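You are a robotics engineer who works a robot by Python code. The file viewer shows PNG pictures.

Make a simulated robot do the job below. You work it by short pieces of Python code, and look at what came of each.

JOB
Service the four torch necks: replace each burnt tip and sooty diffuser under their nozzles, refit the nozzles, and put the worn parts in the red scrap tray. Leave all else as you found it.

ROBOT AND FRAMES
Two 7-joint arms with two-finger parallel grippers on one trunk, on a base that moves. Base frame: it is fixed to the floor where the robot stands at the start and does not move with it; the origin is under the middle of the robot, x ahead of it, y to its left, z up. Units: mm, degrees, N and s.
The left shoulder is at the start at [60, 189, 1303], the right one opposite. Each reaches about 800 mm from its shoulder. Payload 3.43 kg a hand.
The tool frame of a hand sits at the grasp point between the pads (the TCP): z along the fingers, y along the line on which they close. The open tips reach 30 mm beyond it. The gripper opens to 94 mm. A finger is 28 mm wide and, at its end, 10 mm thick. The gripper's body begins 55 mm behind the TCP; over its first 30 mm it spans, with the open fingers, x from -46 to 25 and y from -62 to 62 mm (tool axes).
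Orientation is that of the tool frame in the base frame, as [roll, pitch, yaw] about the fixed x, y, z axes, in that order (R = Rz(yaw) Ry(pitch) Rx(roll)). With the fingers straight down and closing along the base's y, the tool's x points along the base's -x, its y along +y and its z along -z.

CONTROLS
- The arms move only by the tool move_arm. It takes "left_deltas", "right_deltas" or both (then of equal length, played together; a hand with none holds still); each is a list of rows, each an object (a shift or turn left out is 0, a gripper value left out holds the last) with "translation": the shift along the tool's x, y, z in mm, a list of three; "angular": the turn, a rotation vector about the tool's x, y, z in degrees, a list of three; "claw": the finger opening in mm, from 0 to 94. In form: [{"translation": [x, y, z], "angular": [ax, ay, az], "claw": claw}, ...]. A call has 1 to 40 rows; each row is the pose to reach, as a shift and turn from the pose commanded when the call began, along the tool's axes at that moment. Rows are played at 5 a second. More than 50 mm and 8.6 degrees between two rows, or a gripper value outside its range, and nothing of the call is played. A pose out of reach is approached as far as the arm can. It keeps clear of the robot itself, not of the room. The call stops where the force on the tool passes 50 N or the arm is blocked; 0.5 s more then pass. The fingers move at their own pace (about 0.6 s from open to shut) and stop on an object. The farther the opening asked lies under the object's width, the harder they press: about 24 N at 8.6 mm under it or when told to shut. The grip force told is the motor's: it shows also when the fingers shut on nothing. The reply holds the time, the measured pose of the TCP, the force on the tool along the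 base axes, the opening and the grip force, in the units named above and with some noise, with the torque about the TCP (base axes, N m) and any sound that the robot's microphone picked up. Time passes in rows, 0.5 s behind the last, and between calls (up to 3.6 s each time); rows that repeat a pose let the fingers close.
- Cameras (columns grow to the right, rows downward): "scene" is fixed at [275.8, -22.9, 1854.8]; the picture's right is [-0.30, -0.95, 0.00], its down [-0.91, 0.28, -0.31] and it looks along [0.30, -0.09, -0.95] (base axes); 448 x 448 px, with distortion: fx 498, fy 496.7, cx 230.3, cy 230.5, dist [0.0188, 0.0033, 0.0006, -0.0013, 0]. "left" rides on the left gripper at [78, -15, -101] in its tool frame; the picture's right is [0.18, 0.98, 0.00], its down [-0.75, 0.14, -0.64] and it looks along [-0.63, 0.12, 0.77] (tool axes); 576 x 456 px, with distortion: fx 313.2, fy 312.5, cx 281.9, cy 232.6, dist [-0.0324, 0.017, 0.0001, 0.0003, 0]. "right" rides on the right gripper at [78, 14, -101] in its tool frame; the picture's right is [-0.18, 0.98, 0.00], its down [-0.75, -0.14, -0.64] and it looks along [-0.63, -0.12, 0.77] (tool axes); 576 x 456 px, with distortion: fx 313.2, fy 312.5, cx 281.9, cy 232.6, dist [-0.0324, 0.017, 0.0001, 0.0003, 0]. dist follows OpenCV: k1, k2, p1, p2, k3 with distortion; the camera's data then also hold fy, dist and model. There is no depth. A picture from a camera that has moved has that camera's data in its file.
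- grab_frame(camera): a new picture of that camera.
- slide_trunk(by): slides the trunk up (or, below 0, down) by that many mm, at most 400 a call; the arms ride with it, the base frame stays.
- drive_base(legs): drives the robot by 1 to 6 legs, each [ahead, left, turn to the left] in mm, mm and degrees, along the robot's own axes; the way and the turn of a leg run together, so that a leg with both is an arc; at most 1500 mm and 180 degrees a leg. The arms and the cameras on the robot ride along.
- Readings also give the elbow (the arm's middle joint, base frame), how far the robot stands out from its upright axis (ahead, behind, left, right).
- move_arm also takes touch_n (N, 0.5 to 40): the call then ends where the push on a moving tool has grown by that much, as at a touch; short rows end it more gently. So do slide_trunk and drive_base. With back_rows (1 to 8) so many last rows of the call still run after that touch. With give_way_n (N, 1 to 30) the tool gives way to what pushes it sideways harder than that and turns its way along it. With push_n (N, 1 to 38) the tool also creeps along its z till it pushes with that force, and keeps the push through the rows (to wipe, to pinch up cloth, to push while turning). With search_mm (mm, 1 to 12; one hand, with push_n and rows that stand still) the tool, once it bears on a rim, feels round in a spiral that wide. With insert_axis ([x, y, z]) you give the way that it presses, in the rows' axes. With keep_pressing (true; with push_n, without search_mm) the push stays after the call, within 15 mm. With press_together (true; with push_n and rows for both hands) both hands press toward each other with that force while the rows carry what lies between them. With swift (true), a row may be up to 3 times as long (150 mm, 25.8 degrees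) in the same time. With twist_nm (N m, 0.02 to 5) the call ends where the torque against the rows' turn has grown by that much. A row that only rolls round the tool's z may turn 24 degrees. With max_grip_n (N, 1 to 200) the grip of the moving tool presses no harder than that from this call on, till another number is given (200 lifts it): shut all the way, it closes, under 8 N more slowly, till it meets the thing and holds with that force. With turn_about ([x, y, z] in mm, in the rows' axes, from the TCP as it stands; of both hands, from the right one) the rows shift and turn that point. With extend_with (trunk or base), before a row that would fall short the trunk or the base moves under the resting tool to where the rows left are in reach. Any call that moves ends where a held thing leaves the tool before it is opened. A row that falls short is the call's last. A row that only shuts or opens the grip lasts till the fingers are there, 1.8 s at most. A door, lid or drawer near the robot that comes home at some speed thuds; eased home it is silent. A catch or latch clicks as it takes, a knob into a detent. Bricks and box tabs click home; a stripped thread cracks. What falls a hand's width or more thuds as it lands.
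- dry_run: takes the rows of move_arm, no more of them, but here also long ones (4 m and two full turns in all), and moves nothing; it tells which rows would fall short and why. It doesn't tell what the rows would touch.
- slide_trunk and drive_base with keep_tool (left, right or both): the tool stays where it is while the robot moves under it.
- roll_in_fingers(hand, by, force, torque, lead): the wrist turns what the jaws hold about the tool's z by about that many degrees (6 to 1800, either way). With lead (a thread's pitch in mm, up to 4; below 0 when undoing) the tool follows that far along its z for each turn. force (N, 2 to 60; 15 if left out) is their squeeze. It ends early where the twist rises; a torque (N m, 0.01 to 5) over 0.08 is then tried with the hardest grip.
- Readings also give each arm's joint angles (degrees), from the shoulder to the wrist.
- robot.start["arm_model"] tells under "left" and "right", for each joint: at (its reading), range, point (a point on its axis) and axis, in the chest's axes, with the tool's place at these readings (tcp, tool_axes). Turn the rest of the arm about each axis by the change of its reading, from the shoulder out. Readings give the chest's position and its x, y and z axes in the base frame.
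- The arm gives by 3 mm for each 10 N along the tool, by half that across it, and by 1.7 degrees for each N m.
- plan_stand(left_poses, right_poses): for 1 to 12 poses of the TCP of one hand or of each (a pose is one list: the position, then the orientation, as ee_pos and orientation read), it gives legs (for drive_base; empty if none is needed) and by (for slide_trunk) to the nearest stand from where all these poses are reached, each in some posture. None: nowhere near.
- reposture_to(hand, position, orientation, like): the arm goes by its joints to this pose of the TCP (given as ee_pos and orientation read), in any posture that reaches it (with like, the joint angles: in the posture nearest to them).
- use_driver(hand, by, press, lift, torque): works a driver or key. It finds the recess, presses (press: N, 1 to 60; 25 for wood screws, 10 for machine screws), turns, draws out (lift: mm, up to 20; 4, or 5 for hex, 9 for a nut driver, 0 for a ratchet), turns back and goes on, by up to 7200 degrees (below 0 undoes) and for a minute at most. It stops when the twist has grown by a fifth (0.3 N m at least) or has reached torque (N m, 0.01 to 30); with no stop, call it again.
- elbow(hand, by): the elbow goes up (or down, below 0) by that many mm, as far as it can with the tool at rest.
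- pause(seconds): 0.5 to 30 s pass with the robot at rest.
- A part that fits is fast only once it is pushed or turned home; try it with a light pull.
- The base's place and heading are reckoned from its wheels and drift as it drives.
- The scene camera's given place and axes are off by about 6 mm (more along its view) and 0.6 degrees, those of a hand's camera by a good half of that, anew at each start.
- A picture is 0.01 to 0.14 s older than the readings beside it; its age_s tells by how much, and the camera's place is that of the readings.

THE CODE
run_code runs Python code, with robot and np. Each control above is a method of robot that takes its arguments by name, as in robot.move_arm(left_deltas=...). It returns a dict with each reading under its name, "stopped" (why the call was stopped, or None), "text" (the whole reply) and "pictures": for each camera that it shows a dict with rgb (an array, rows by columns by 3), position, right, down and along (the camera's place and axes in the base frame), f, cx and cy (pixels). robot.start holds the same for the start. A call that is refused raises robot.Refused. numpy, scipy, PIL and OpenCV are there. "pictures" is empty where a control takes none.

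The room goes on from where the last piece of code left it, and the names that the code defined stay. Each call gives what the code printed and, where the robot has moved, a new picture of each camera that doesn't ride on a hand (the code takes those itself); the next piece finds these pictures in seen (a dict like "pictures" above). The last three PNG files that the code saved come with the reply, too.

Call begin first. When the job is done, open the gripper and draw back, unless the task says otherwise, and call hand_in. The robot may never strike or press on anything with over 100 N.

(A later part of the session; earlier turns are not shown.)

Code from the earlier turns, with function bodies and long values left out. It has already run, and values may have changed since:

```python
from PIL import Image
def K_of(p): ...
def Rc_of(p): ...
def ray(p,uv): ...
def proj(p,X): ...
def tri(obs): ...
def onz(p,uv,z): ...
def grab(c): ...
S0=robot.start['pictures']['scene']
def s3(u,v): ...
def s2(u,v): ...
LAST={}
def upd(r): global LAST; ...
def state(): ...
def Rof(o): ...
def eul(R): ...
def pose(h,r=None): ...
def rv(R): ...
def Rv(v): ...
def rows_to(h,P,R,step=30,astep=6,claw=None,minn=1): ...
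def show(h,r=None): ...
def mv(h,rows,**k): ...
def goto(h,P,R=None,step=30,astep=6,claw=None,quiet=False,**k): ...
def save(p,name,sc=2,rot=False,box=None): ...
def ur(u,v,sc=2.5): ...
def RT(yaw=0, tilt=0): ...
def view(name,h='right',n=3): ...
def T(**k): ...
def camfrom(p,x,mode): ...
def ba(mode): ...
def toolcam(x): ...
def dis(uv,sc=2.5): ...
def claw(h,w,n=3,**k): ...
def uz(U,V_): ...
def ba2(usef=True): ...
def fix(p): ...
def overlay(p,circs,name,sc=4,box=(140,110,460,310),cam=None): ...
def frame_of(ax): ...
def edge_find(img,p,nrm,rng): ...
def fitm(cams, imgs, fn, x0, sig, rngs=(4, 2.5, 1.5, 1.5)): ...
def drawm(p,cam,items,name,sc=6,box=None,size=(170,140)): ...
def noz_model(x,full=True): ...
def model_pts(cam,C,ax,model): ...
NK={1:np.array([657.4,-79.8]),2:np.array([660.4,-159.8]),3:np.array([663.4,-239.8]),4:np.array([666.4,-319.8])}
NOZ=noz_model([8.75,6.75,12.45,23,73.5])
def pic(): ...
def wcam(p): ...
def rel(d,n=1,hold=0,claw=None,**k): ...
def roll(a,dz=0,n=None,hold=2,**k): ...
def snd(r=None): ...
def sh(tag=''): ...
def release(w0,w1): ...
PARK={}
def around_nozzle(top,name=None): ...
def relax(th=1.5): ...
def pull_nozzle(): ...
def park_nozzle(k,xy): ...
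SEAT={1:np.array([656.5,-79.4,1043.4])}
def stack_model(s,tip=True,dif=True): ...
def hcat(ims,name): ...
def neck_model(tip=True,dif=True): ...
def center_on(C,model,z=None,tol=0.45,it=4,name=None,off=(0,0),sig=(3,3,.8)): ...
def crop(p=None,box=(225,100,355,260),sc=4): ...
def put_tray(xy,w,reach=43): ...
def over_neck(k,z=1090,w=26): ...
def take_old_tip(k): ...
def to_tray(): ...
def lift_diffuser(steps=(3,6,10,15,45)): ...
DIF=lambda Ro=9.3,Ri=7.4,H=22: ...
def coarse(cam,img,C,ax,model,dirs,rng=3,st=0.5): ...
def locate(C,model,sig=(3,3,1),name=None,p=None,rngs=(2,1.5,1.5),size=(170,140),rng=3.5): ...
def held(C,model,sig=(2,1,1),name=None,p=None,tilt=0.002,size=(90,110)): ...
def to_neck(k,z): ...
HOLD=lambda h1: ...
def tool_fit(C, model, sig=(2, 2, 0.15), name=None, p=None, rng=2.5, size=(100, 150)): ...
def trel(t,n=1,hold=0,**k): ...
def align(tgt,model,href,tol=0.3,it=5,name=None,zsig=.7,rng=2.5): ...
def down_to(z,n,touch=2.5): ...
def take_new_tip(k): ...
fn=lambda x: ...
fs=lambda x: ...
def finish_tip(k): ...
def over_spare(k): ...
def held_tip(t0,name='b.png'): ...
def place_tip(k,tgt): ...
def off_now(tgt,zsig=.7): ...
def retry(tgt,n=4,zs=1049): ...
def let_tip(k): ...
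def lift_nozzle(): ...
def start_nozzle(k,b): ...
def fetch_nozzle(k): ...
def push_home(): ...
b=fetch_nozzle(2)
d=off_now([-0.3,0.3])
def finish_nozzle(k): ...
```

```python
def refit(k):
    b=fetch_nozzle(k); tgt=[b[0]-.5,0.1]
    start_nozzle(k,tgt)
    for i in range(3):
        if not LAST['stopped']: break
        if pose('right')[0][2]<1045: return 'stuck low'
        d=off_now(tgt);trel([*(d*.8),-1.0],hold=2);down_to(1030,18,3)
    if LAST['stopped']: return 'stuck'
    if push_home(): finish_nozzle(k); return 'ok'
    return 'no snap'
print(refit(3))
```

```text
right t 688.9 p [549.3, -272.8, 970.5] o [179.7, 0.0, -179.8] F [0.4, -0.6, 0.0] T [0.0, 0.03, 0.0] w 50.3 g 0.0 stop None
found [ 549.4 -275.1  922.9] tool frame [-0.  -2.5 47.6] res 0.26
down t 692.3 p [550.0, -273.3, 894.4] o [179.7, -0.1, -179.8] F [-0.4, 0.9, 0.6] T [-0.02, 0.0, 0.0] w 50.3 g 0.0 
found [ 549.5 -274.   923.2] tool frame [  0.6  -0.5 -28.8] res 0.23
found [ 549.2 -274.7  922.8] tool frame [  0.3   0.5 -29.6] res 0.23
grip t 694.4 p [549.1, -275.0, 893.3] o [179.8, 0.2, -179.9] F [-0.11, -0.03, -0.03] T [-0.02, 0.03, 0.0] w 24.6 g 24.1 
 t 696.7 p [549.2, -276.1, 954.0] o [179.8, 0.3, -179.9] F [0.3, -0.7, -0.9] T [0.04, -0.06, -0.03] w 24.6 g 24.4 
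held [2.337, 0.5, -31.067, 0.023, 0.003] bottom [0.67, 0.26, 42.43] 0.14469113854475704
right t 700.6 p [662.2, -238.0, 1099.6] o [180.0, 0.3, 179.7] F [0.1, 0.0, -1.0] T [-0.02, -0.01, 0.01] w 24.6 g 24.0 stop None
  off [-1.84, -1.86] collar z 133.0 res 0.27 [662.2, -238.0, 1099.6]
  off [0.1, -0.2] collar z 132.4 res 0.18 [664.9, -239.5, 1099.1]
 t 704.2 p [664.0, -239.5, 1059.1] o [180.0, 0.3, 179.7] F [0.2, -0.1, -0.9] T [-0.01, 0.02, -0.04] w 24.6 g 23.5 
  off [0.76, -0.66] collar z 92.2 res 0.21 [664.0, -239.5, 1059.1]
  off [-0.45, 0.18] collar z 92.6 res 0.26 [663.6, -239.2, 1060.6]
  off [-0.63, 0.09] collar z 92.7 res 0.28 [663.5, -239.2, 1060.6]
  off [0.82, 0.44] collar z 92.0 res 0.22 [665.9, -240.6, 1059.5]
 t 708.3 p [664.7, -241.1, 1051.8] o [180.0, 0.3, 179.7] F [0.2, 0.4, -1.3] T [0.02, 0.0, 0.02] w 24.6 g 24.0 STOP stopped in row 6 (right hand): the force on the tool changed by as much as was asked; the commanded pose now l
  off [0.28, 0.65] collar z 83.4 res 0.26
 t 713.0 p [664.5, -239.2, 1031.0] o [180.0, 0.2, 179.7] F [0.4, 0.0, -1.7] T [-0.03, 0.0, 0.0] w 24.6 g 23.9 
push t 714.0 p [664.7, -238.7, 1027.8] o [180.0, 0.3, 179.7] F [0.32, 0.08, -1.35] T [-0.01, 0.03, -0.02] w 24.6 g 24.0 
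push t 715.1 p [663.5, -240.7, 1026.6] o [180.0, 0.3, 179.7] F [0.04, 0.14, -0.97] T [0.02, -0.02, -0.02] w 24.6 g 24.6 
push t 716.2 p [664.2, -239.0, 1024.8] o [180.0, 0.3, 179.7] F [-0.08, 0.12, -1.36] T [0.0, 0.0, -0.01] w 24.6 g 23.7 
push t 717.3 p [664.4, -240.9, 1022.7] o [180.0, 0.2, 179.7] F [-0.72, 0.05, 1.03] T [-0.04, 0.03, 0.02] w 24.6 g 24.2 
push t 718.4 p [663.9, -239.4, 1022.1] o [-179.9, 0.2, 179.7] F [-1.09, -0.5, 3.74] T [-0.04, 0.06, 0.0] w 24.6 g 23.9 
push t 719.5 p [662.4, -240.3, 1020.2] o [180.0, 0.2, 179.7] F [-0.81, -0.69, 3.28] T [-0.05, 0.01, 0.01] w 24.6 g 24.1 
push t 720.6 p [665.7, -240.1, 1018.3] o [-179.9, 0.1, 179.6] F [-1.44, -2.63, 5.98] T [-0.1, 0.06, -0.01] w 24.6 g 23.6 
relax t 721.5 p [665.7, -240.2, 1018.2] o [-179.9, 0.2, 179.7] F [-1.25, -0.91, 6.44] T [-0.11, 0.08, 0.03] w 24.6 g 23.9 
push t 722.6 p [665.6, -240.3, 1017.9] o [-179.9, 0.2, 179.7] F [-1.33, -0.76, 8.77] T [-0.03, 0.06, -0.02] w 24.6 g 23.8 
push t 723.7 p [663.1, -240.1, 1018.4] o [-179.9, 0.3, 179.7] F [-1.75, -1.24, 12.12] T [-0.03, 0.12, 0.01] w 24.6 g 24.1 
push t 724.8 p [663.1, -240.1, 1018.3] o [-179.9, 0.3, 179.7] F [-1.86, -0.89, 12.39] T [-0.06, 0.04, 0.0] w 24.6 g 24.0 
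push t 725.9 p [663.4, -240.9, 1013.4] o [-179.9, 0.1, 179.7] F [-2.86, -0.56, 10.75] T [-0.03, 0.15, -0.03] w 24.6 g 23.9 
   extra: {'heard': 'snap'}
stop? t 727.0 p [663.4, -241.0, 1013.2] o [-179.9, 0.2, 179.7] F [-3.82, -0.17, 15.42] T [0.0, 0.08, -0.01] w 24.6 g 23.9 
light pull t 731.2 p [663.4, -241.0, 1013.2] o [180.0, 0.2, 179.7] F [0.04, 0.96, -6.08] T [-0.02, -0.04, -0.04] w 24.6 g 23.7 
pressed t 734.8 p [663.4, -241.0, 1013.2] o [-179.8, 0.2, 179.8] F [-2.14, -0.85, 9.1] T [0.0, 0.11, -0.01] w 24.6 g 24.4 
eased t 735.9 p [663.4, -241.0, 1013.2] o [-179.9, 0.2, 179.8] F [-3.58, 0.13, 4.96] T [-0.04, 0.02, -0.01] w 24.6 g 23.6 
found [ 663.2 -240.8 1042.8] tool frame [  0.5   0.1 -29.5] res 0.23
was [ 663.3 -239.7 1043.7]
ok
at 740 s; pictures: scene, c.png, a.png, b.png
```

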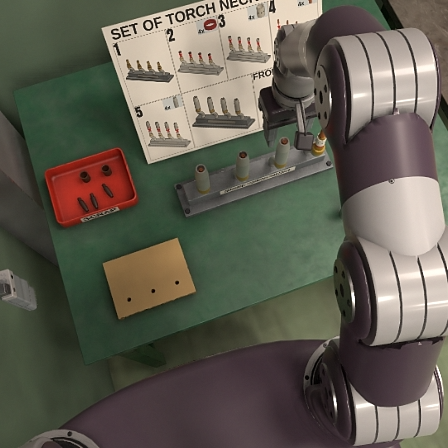

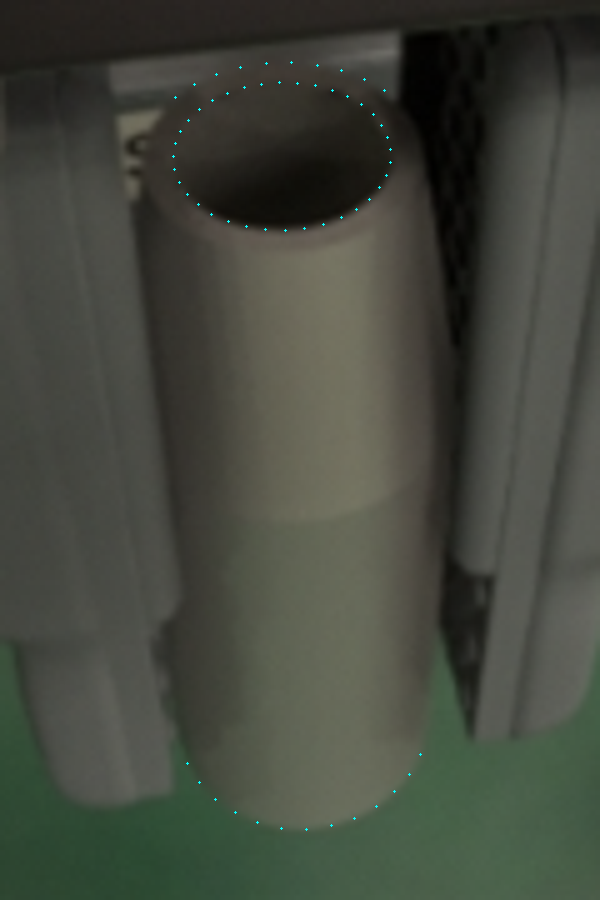

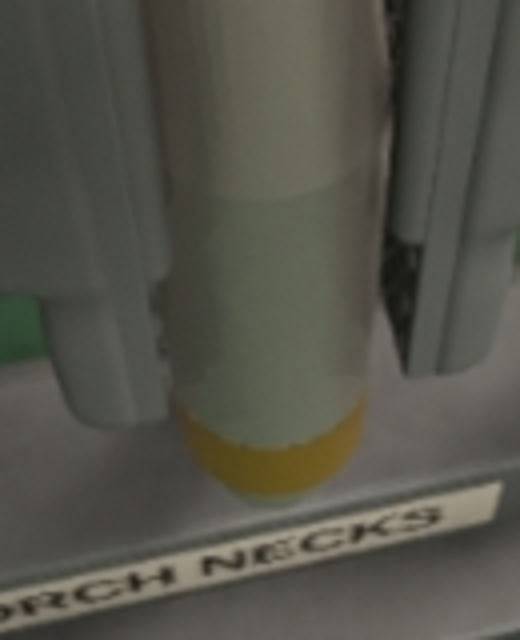

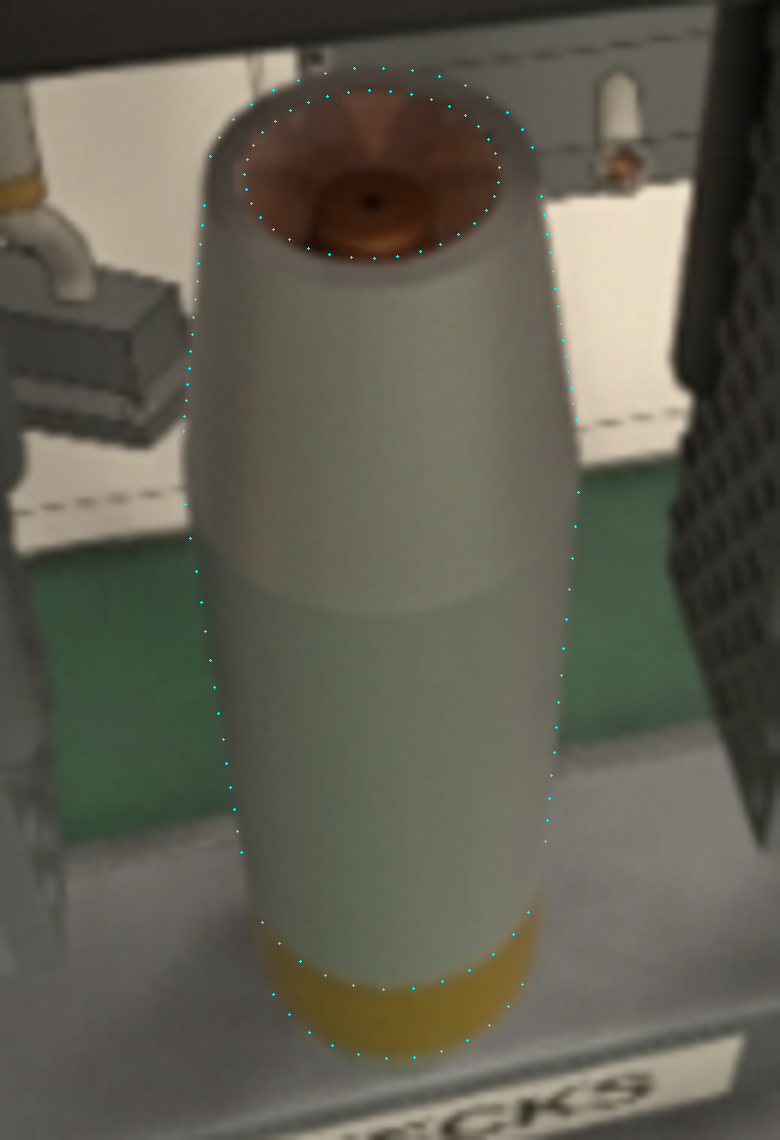

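```python
print(refit(4))
```

```text
right t 743.2 p [553.0, -356.5, 968.7] o [180.0, 0.2, -179.9] F [0.3, 0.6, 0.2] T [-0.03, -0.06, 0.03] w 49.7 g 0.0 stop None
found [ 551.7 -355.4  922.3] tool frame [ 1.5  1.1 46.4] res 0.18
down t 746.6 p [549.8, -355.3, 893.4] o [180.0, 0.2, -179.8] F [-0.4, 0.4, 0.3] T [-0.03, -0.02, -0.01] w 49.7 g 0.1 
found [ 551.7 -356.   922.4] tool frame [ -2.   -0.8 -29. ] res 0.24
found [ 551.4 -354.1  924. ] tool frame [ -0.5   0.4 -29.1] res 0.19
grip t 748.7 p [551.1, -354.3, 894.8] o [180.0, 0.2, -179.9] F [0.19, 0.27, -0.1] T [-0.02, -0.03, -0.04] w 24.9 g 24.2 
 t 751.1 p [552.4, -355.1, 953.1] o [180.0, 0.2, -179.8] F [0.3, 0.3, -0.6] T [-0.01, 0.0, 0.0] w 24.9 g 24.1 
held [0.613, 0.344, -29.741, 0.009, 0.002] bottom [-0.02, 0.17, 43.76] 0.08662221183928769
right t 754.9 p [667.1, -320.1, 1096.6] o [-180.0, -0.1, 179.8] F [0.5, 0.5, -0.7] T [-0.01, 0.02, 0.05] w 24.9 g 24.2 stop None
  off [-0.24, 0.43] collar z 130.6 res 0.20 [667.1, -320.1, 1096.6]
 t 757.8 p [668.0, -320.0, 1059.9] o [-180.0, -0.1, 179.8] F [-0.3, -0.8, -1.0] T [-0.04, -0.01, 0.04] w 24.9 g 24.0 
  off [1.81, -0.21] collar z 93.3 res 0.17 [668.0, -320.0, 1059.9]
  off [-0.25, 0.46] collar z 94.0 res 0.19 [667.9, -322.0, 1060.5]
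  off [0.06, 0.44] collar z 94.0 res 0.18 [668.1, -322.0, 1060.4]
  off [-0.66, -0.74] collar z 94.1 res 0.18 [665.7, -319.7, 1061.0]
 t 763.9 p [668.0, -320.2, 1029.3] o [-180.0, -0.1, 179.8] F [0.7, -0.9, -1.5] T [0.01, -0.01, 0.02] w 24.9 g 24.2 
push t 765.0 p [666.7, -319.1, 1028.2] o [-180.0, -0.1, 179.8] F [-0.09, 0.13, -1.04] T [0.01, -0.01, 0.01] w 24.9 g 24.0 
push t 766.1 p [666.5, -320.4, 1024.9] o [-180.0, -0.1, 179.8] F [-0.09, -0.02, -1.22] T [-0.02, -0.02, 0.0] w 24.9 g 23.8 
push t 767.2 p [666.9, -319.7, 1023.9] o [-180.0, -0.1, 179.8] F [-0.26, -0.38, -0.09] T [-0.02, 0.05, 0.01] w 24.9 g 24.0 
push t 768.3 p [667.4, -319.7, 1023.8] o [-180.0, -0.1, 179.8] F [-0.64, 0.42, 2.3] T [0.02, 0.02, -0.01] w 24.9 g 23.6 
push t 769.4 p [666.3, -320.1, 1022.1] o [-179.9, -0.1, 179.8] F [-1.27, -1.58, 4.04] T [-0.1, 0.06, -0.02] w 24.9 g 23.8 
push t 770.5 p [666.3, -319.6, 1021.3] o [-180.0, -0.1, 179.8] F [-0.82, -0.26, 3.72] T [0.0, 0.05, 0.01] w 24.9 g 23.9 
push t 771.6 p [666.2, -320.3, 1021.1] o [-179.7, -0.2, 179.8] F [-1.44, -2.1, 5.94] T [-0.14, 0.08, -0.02] w 24.9 g 24.1 
relax t 772.5 p [666.2, -320.4, 1020.9] o [-179.8, -0.2, 179.8] F [-1.3, -0.73, 6.75] T [0.03, 0.04, 0.03] w 24.9 g 24.2 
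push t 773.6 p [667.3, -320.6, 1018.2] o [-179.7, -0.1, 179.8] F [-1.34, -2.38, 10.41] T [-0.09, 0.08, 0.02] w 24.9 g 24.6 
relax t 774.5 p [667.3, -320.7, 1018.0] o [-179.8, -0.1, 179.8] F [-1.28, -0.72, 10.93] T [-0.03, 0.03, 0.01] w 24.9 g 23.8 
push t 775.6 p [666.1, -320.3, 1018.7] o [-179.9, 0.1, 179.8] F [-1.3, -0.4, 13.5] T [-0.03, 0.05, -0.01] w 24.9 g 24.0 
push t 776.7 p [666.3, -318.9, 1016.1] o [-179.9, 0.0, 179.8] F [-0.83, -0.1, 11.68] T [0.01, 0.07, -0.01] w 24.9 g 24.0 
   extra: {'heard': 'snap'}
stop? t 777.8 p [665.5, -319.7, 1013.7] o [-179.9, 0.1, 179.8] F [-1.58, -0.6, 11.42] T [0.02, 0.02, 0.05] w 24.9 g 24.1 
light pull t 782.0 p [665.6, -319.8, 1013.7] o [179.9, -0.1, 179.8] F [-0.12, 0.73, -5.76] T [0.01, -0.06, 0.0] w 24.9 g 23.6 
pressed t 786.5 p [665.5, -319.7, 1013.7] o [180.0, 0.0, 179.8] F [-1.83, -0.21, 10.52] T [0.02, 0.05, 0.02] w 24.9 g 24.0 
eased t 787.6 p [665.5, -319.7, 1013.7] o [180.0, 0.0, 179.8] F [-1.54, 0.39, 6.12] T [-0.07, 0.0, -0.01] w 24.9 g 24.0 
found [ 665.6 -319.5 1043.1] tool frame [  0.3   0.5 -29.4] res 0.16
was [ 667.2 -319.8 1042.6]
ok
at 792 s; pictures: scene, c.png, a.png, b.png
```

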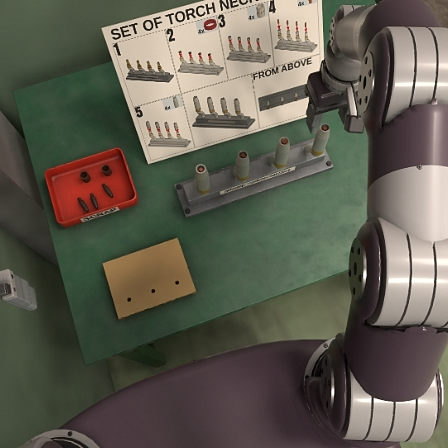

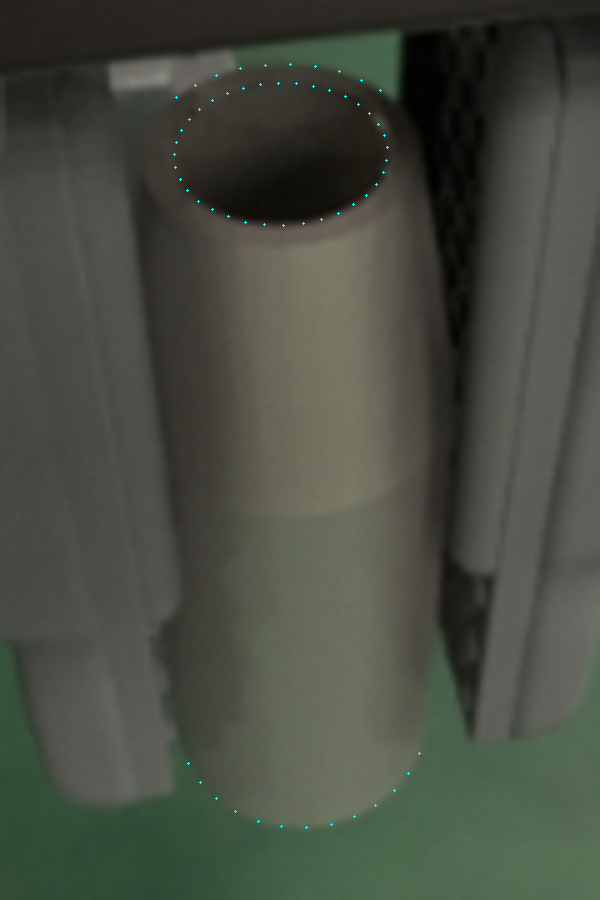

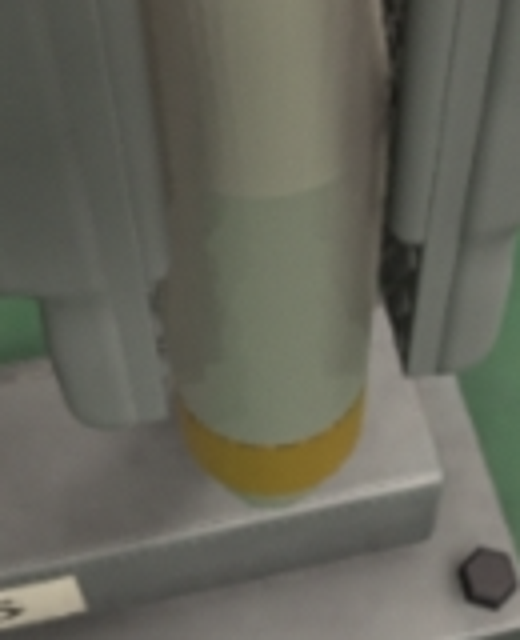

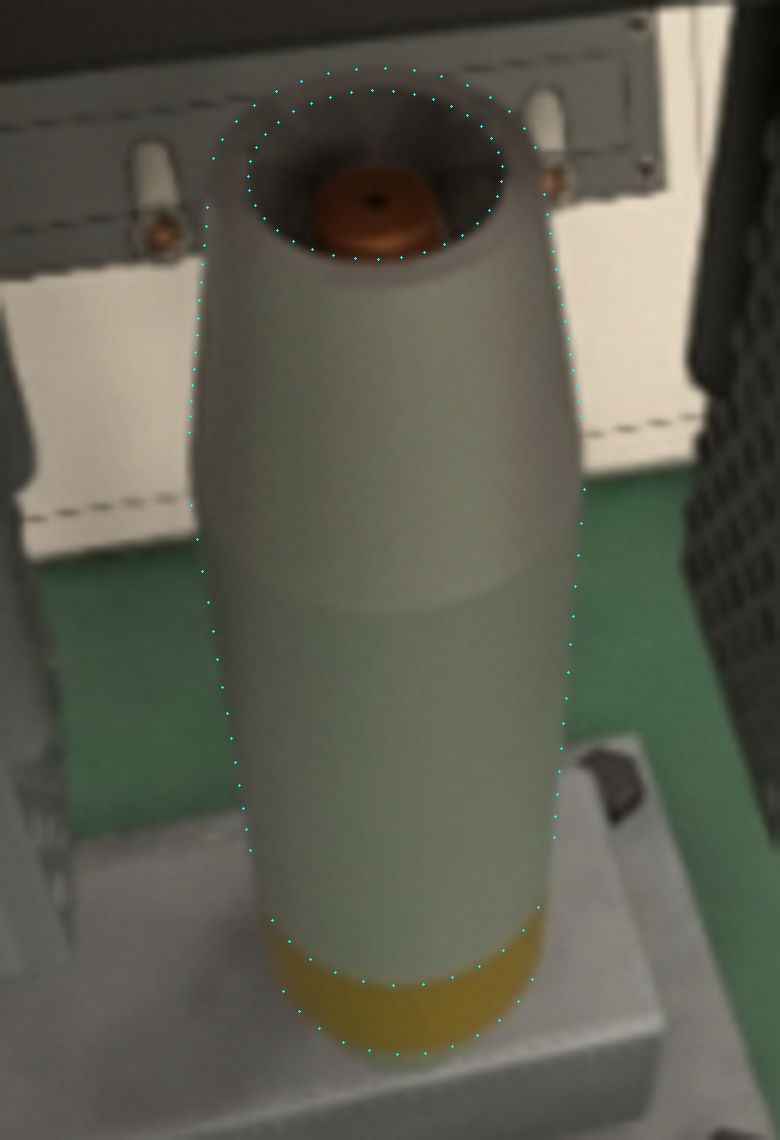

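```python
def confirm(k,pull):
    goto('right',[*NK[k],1092],RT(0,0),claw=50,quiet=True)
    around_nozzle([*NK[k],1043.2])
    claw('right',0,5);sh('grip');relax()
    if pull:
        for i in range(5):
            rel([0,0,0.9],hold=3)
            if LAST['right_mean force'][2]<-4: break
        sh('light pull')
    for i in range(9):
        rel([0,0,-1.5],hold=3)
        if LAST['right_mean force'][2]>15: break
    sh('pressed')
    rel([0,0,5],n=3,hold=3);sh('eased')
    release(24.5,50)
    locate([*NK[k],1043.2],NOZ+[('rim',12.45,-73.5-13.6,-60,60)])
    rel([0,0,82],n=6)
confirm(4,False);confirm(1,True)
goto('right',[600,-200,1110],RT(0,0),claw=94)
goto('right',[565,-200,1080],RT(0,12))
v=view('z1',n=1);save(v,'a.png',2.5,True)
goto('right',[600,-90,1120],RT(0,0))
v=view('z2',n=1);save(v,'b.png',2.5,True)
```

```text
found [ 666.4 -319.5 1044.5] tool frame [ 1.4  0.3 46.5] res 0.19
down t 796.1 p [667.0, -320.8, 1014.8] o [179.9, -0.1, 179.8] F [-0.3, 0.1, -0.4] T [0.03, -0.01, -0.02] w 50.2 g 0.0 
found [ 667.  -320.8 1043. ] tool frame [  0.    0.1 -28.2] res 0.23
grip t 797.7 p [666.9, -320.7, 1014.9] o [-179.9, 0.2, 179.9] F [-0.06, -0.43, -0.33] T [-0.06, 0.04, -0.02] w 24.8 g 24.3 
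pressed t 803.1 p [667.0, -320.8, 1014.6] o [-179.9, 0.6, 179.7] F [-1.78, -1.27, 16.38] T [0.04, 0.1, 0.03] w 24.8 g 23.7 
eased t 804.4 p [667.1, -320.9, 1014.6] o [-180.0, 0.5, 179.7] F [-1.57, -0.53, 6.2] T [-0.1, 0.01, -0.07] w 24.8 g 23.9 
found [ 667.4 -320.7 1043. ] tool frame [ -0.3   0.3 -28.4] res 0.17
found [ 656.7  -81.2 1042.8] tool frame [ 1.8 -1.1 48.6] res 0.16
down t 814.3 p [654.6, -81.9, 1013.2] o [179.9, -0.2, -179.8] F [0.2, 0.6, -0.4] T [0.04, -0.02, 0.03] w 49.6 g 0.1 
found [ 656.8  -79.5 1042. ] tool frame [ -2.1   2.4 -28.8] res 0.22
found [ 657.   -80.9 1043.7] tool frame [  0.7  -0.3 -28.8] res 0.23
grip t 817.4 p [657.2, -81.0, 1015.2] o [-180.0, -0.3, -179.7] F [-0.29, -1.02, -0.3] T [-0.04, -0.07, -0.02] w 24.9 g 23.8 
light pull t 821.0 p [657.3, -80.9, 1015.2] o [-179.8, -0.5, -179.8] F [-0.85, -3.06, -5.2] T [-0.11, 0.03, -0.03] w 24.9 g 23.9 
pressed t 827.3 p [657.2, -80.8, 1015.2] o [-179.9, -0.2, -179.8] F [-3.33, -5.18, 15.17] T [-0.18, 0.1, -0.01] w 24.9 g 24.1 
eased t 828.6 p [657.2, -80.9, 1015.2] o [-179.9, -0.3, -179.8] F [-2.72, -3.9, 2.72] T [-0.11, 0.04, 0.02] w 24.9 g 24.3 
found [ 657.2  -80.5 1044. ] tool frame [  0.3  -0.1 -28.1] res 0.21
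right t 834.8 p [600.9, -196.6, 1111.9] o [179.9, 0.2, 179.8] F [-0.1, -0.6, 0.0] T [0.02, -0.02, -0.02] w 94.0 g 0.1 stop None
right t 835.7 p [565.0, -201.7, 1080.5] o [179.9, 11.8, -179.9] F [0.2, -0.2, -0.5] T [0.0, 0.02, -0.01] w 94.0 g 0.1 stop None
right t 838.3 p [598.1, -90.3, 1118.1] o [179.9, 0.4, 179.8] F [-1.1, -0.4, -0.4] T [0.02, 0.02, -0.02] w 94.0 g 0.0 stop None
at 839 s; pictures: scene, a.png, b.png
```

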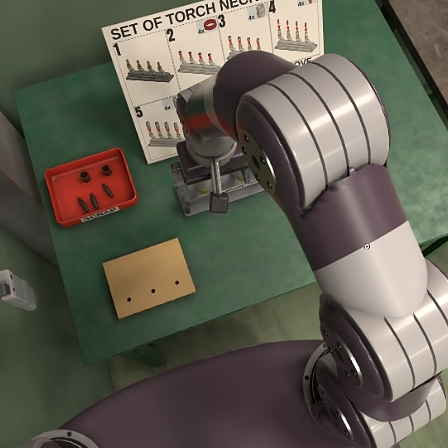

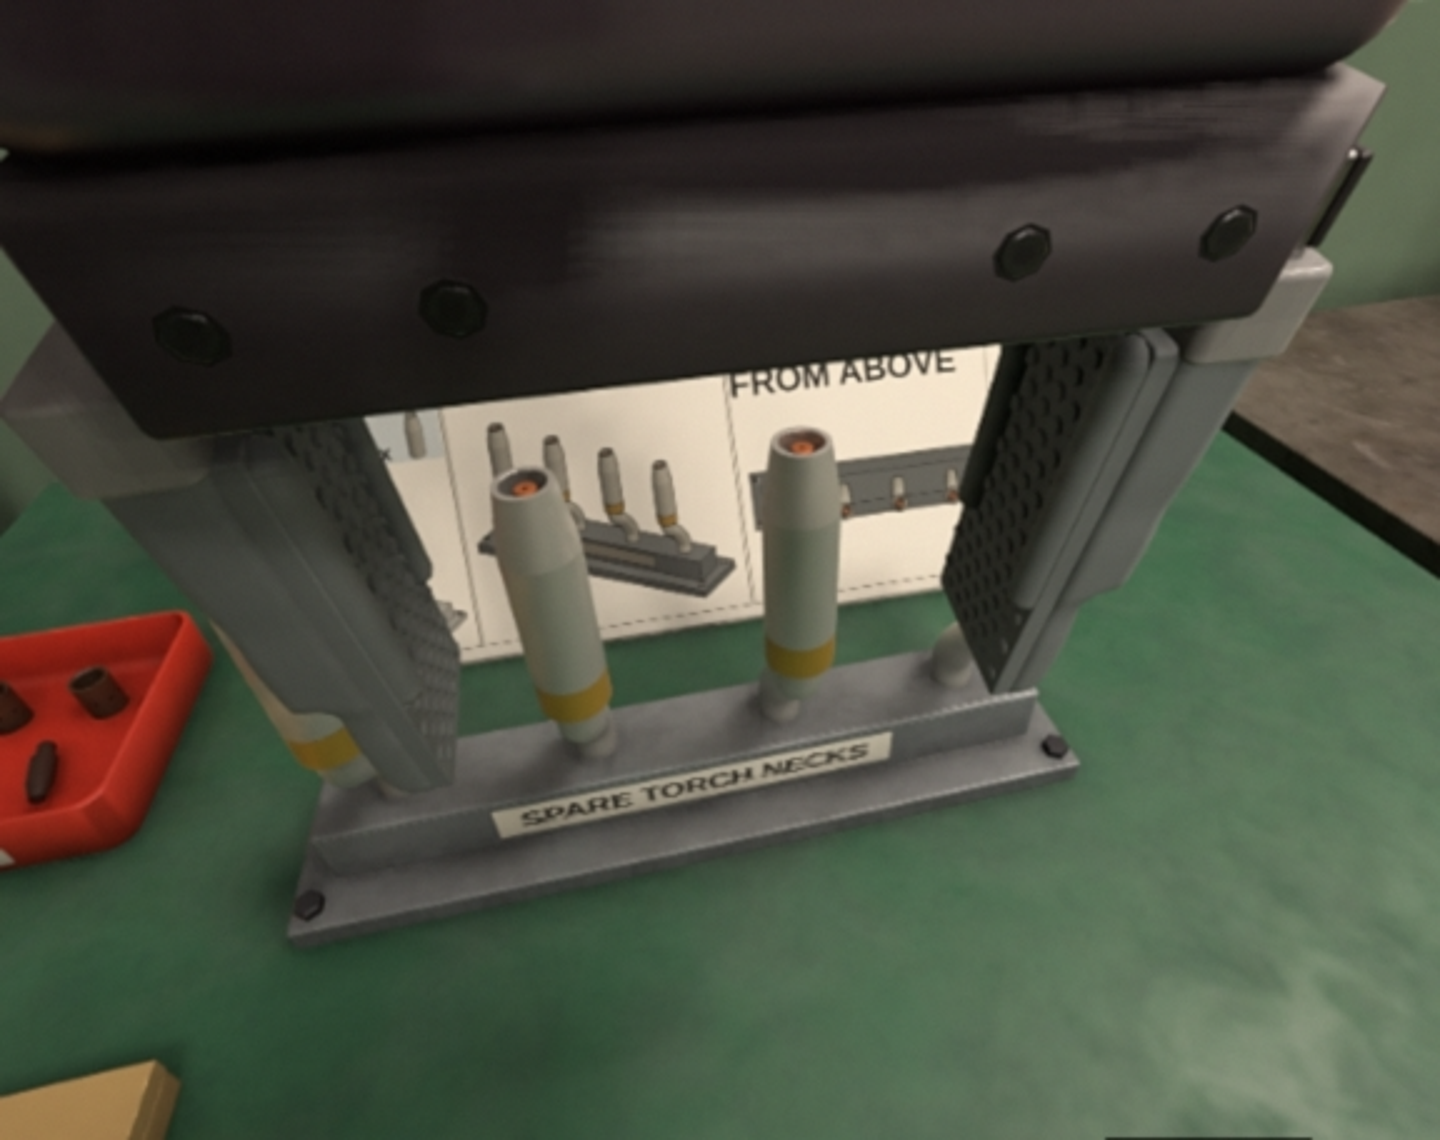

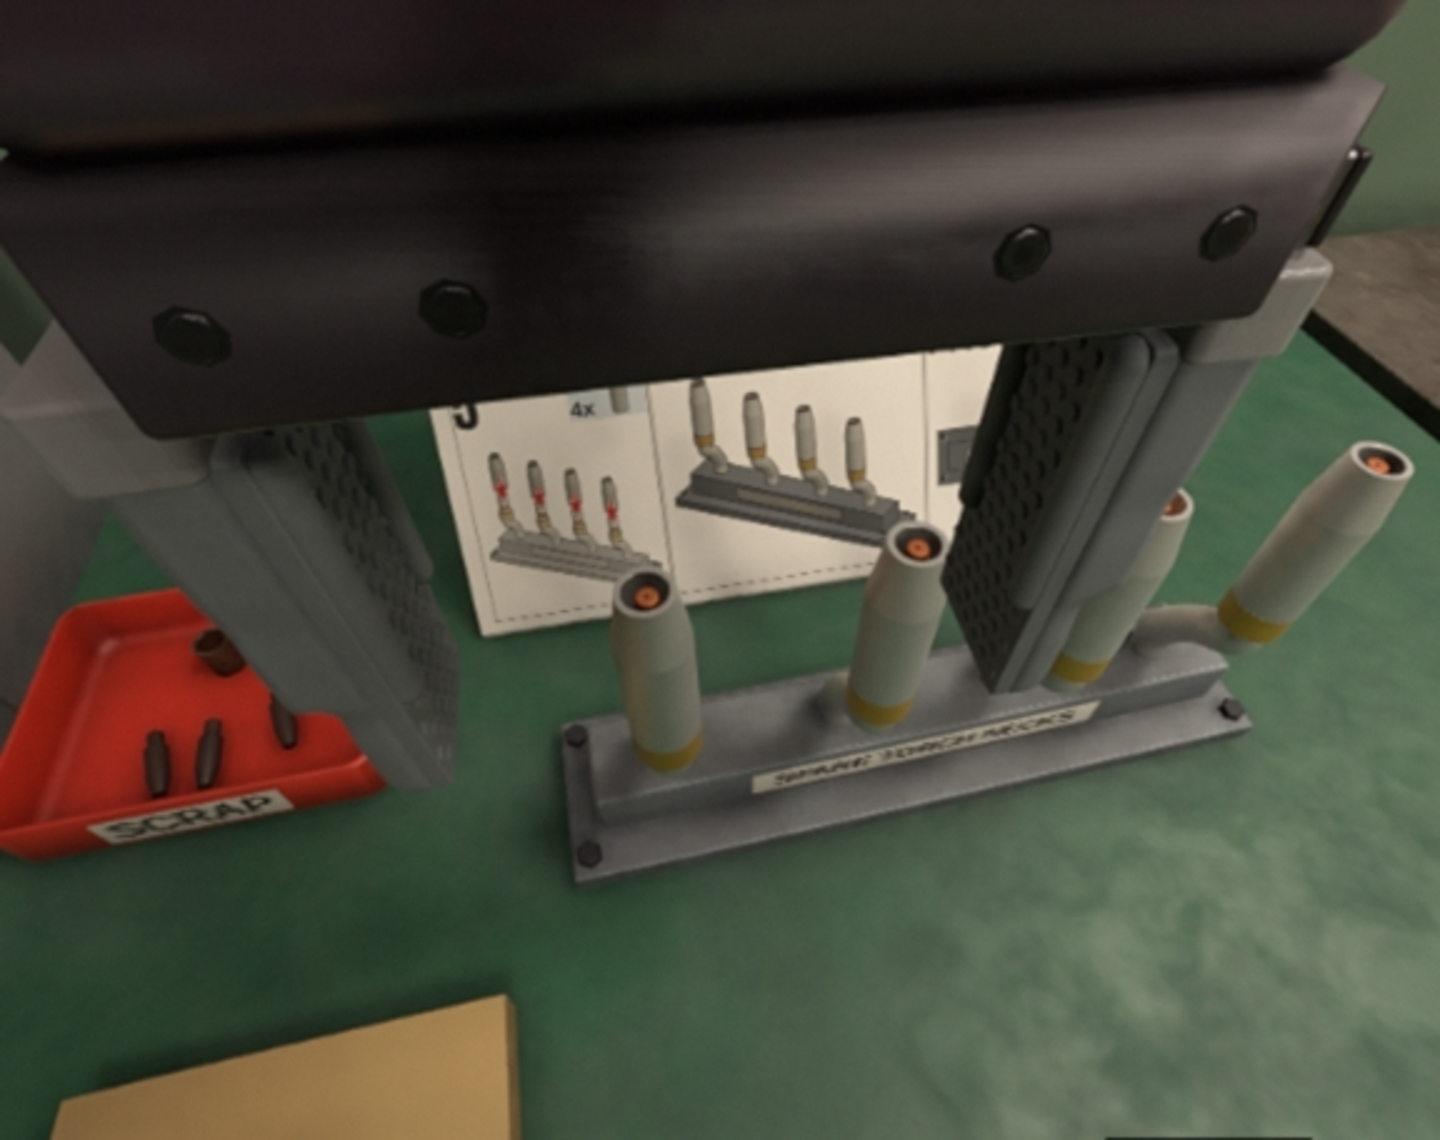

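```python
goto('right',[540,-250,1240],RT(0,0))
r=upd(robot.drive_base(legs=[[-180,-20,0]]));print(r['stopped'],r['robot x, y, heading'],r['right_width'],r['left_width'])
state()
S1=grab('scene')
hcat([Image.fromarray(q['rgb']).crop((20,0,380,360)).resize((900,900),Image.LANCZOS) for q in (S0,S1)],'a.png')
```

```text
right t 841.4 p [540.7, -252.0, 1240.7] o [180.0, -0.2, -179.6] F [0.0, 0.1, -0.1] T [0.0, -0.02, -0.01] w 94.0 g 0.0 stop None
None [3.0, 0.6, -0.1] 94.0 94.0
at 844 s; pictures: scene, a.png
```

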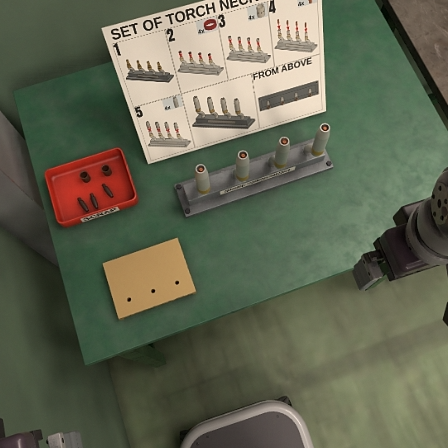

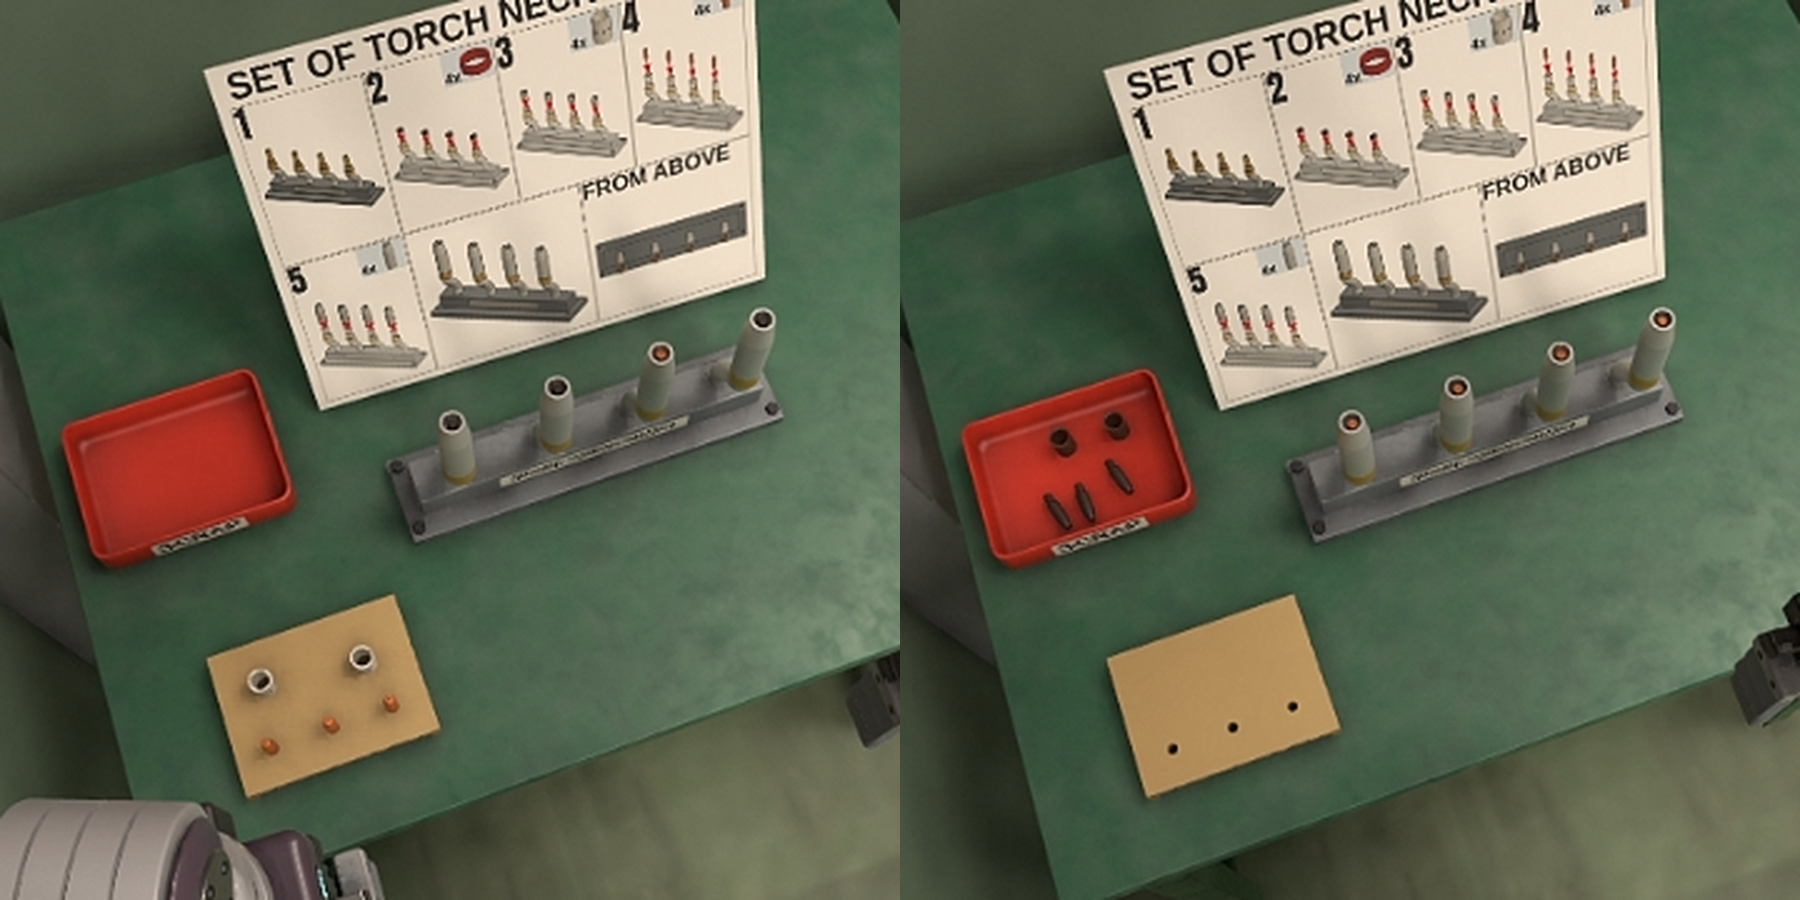

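Request:
hand_in()

```text
Handed in.
```

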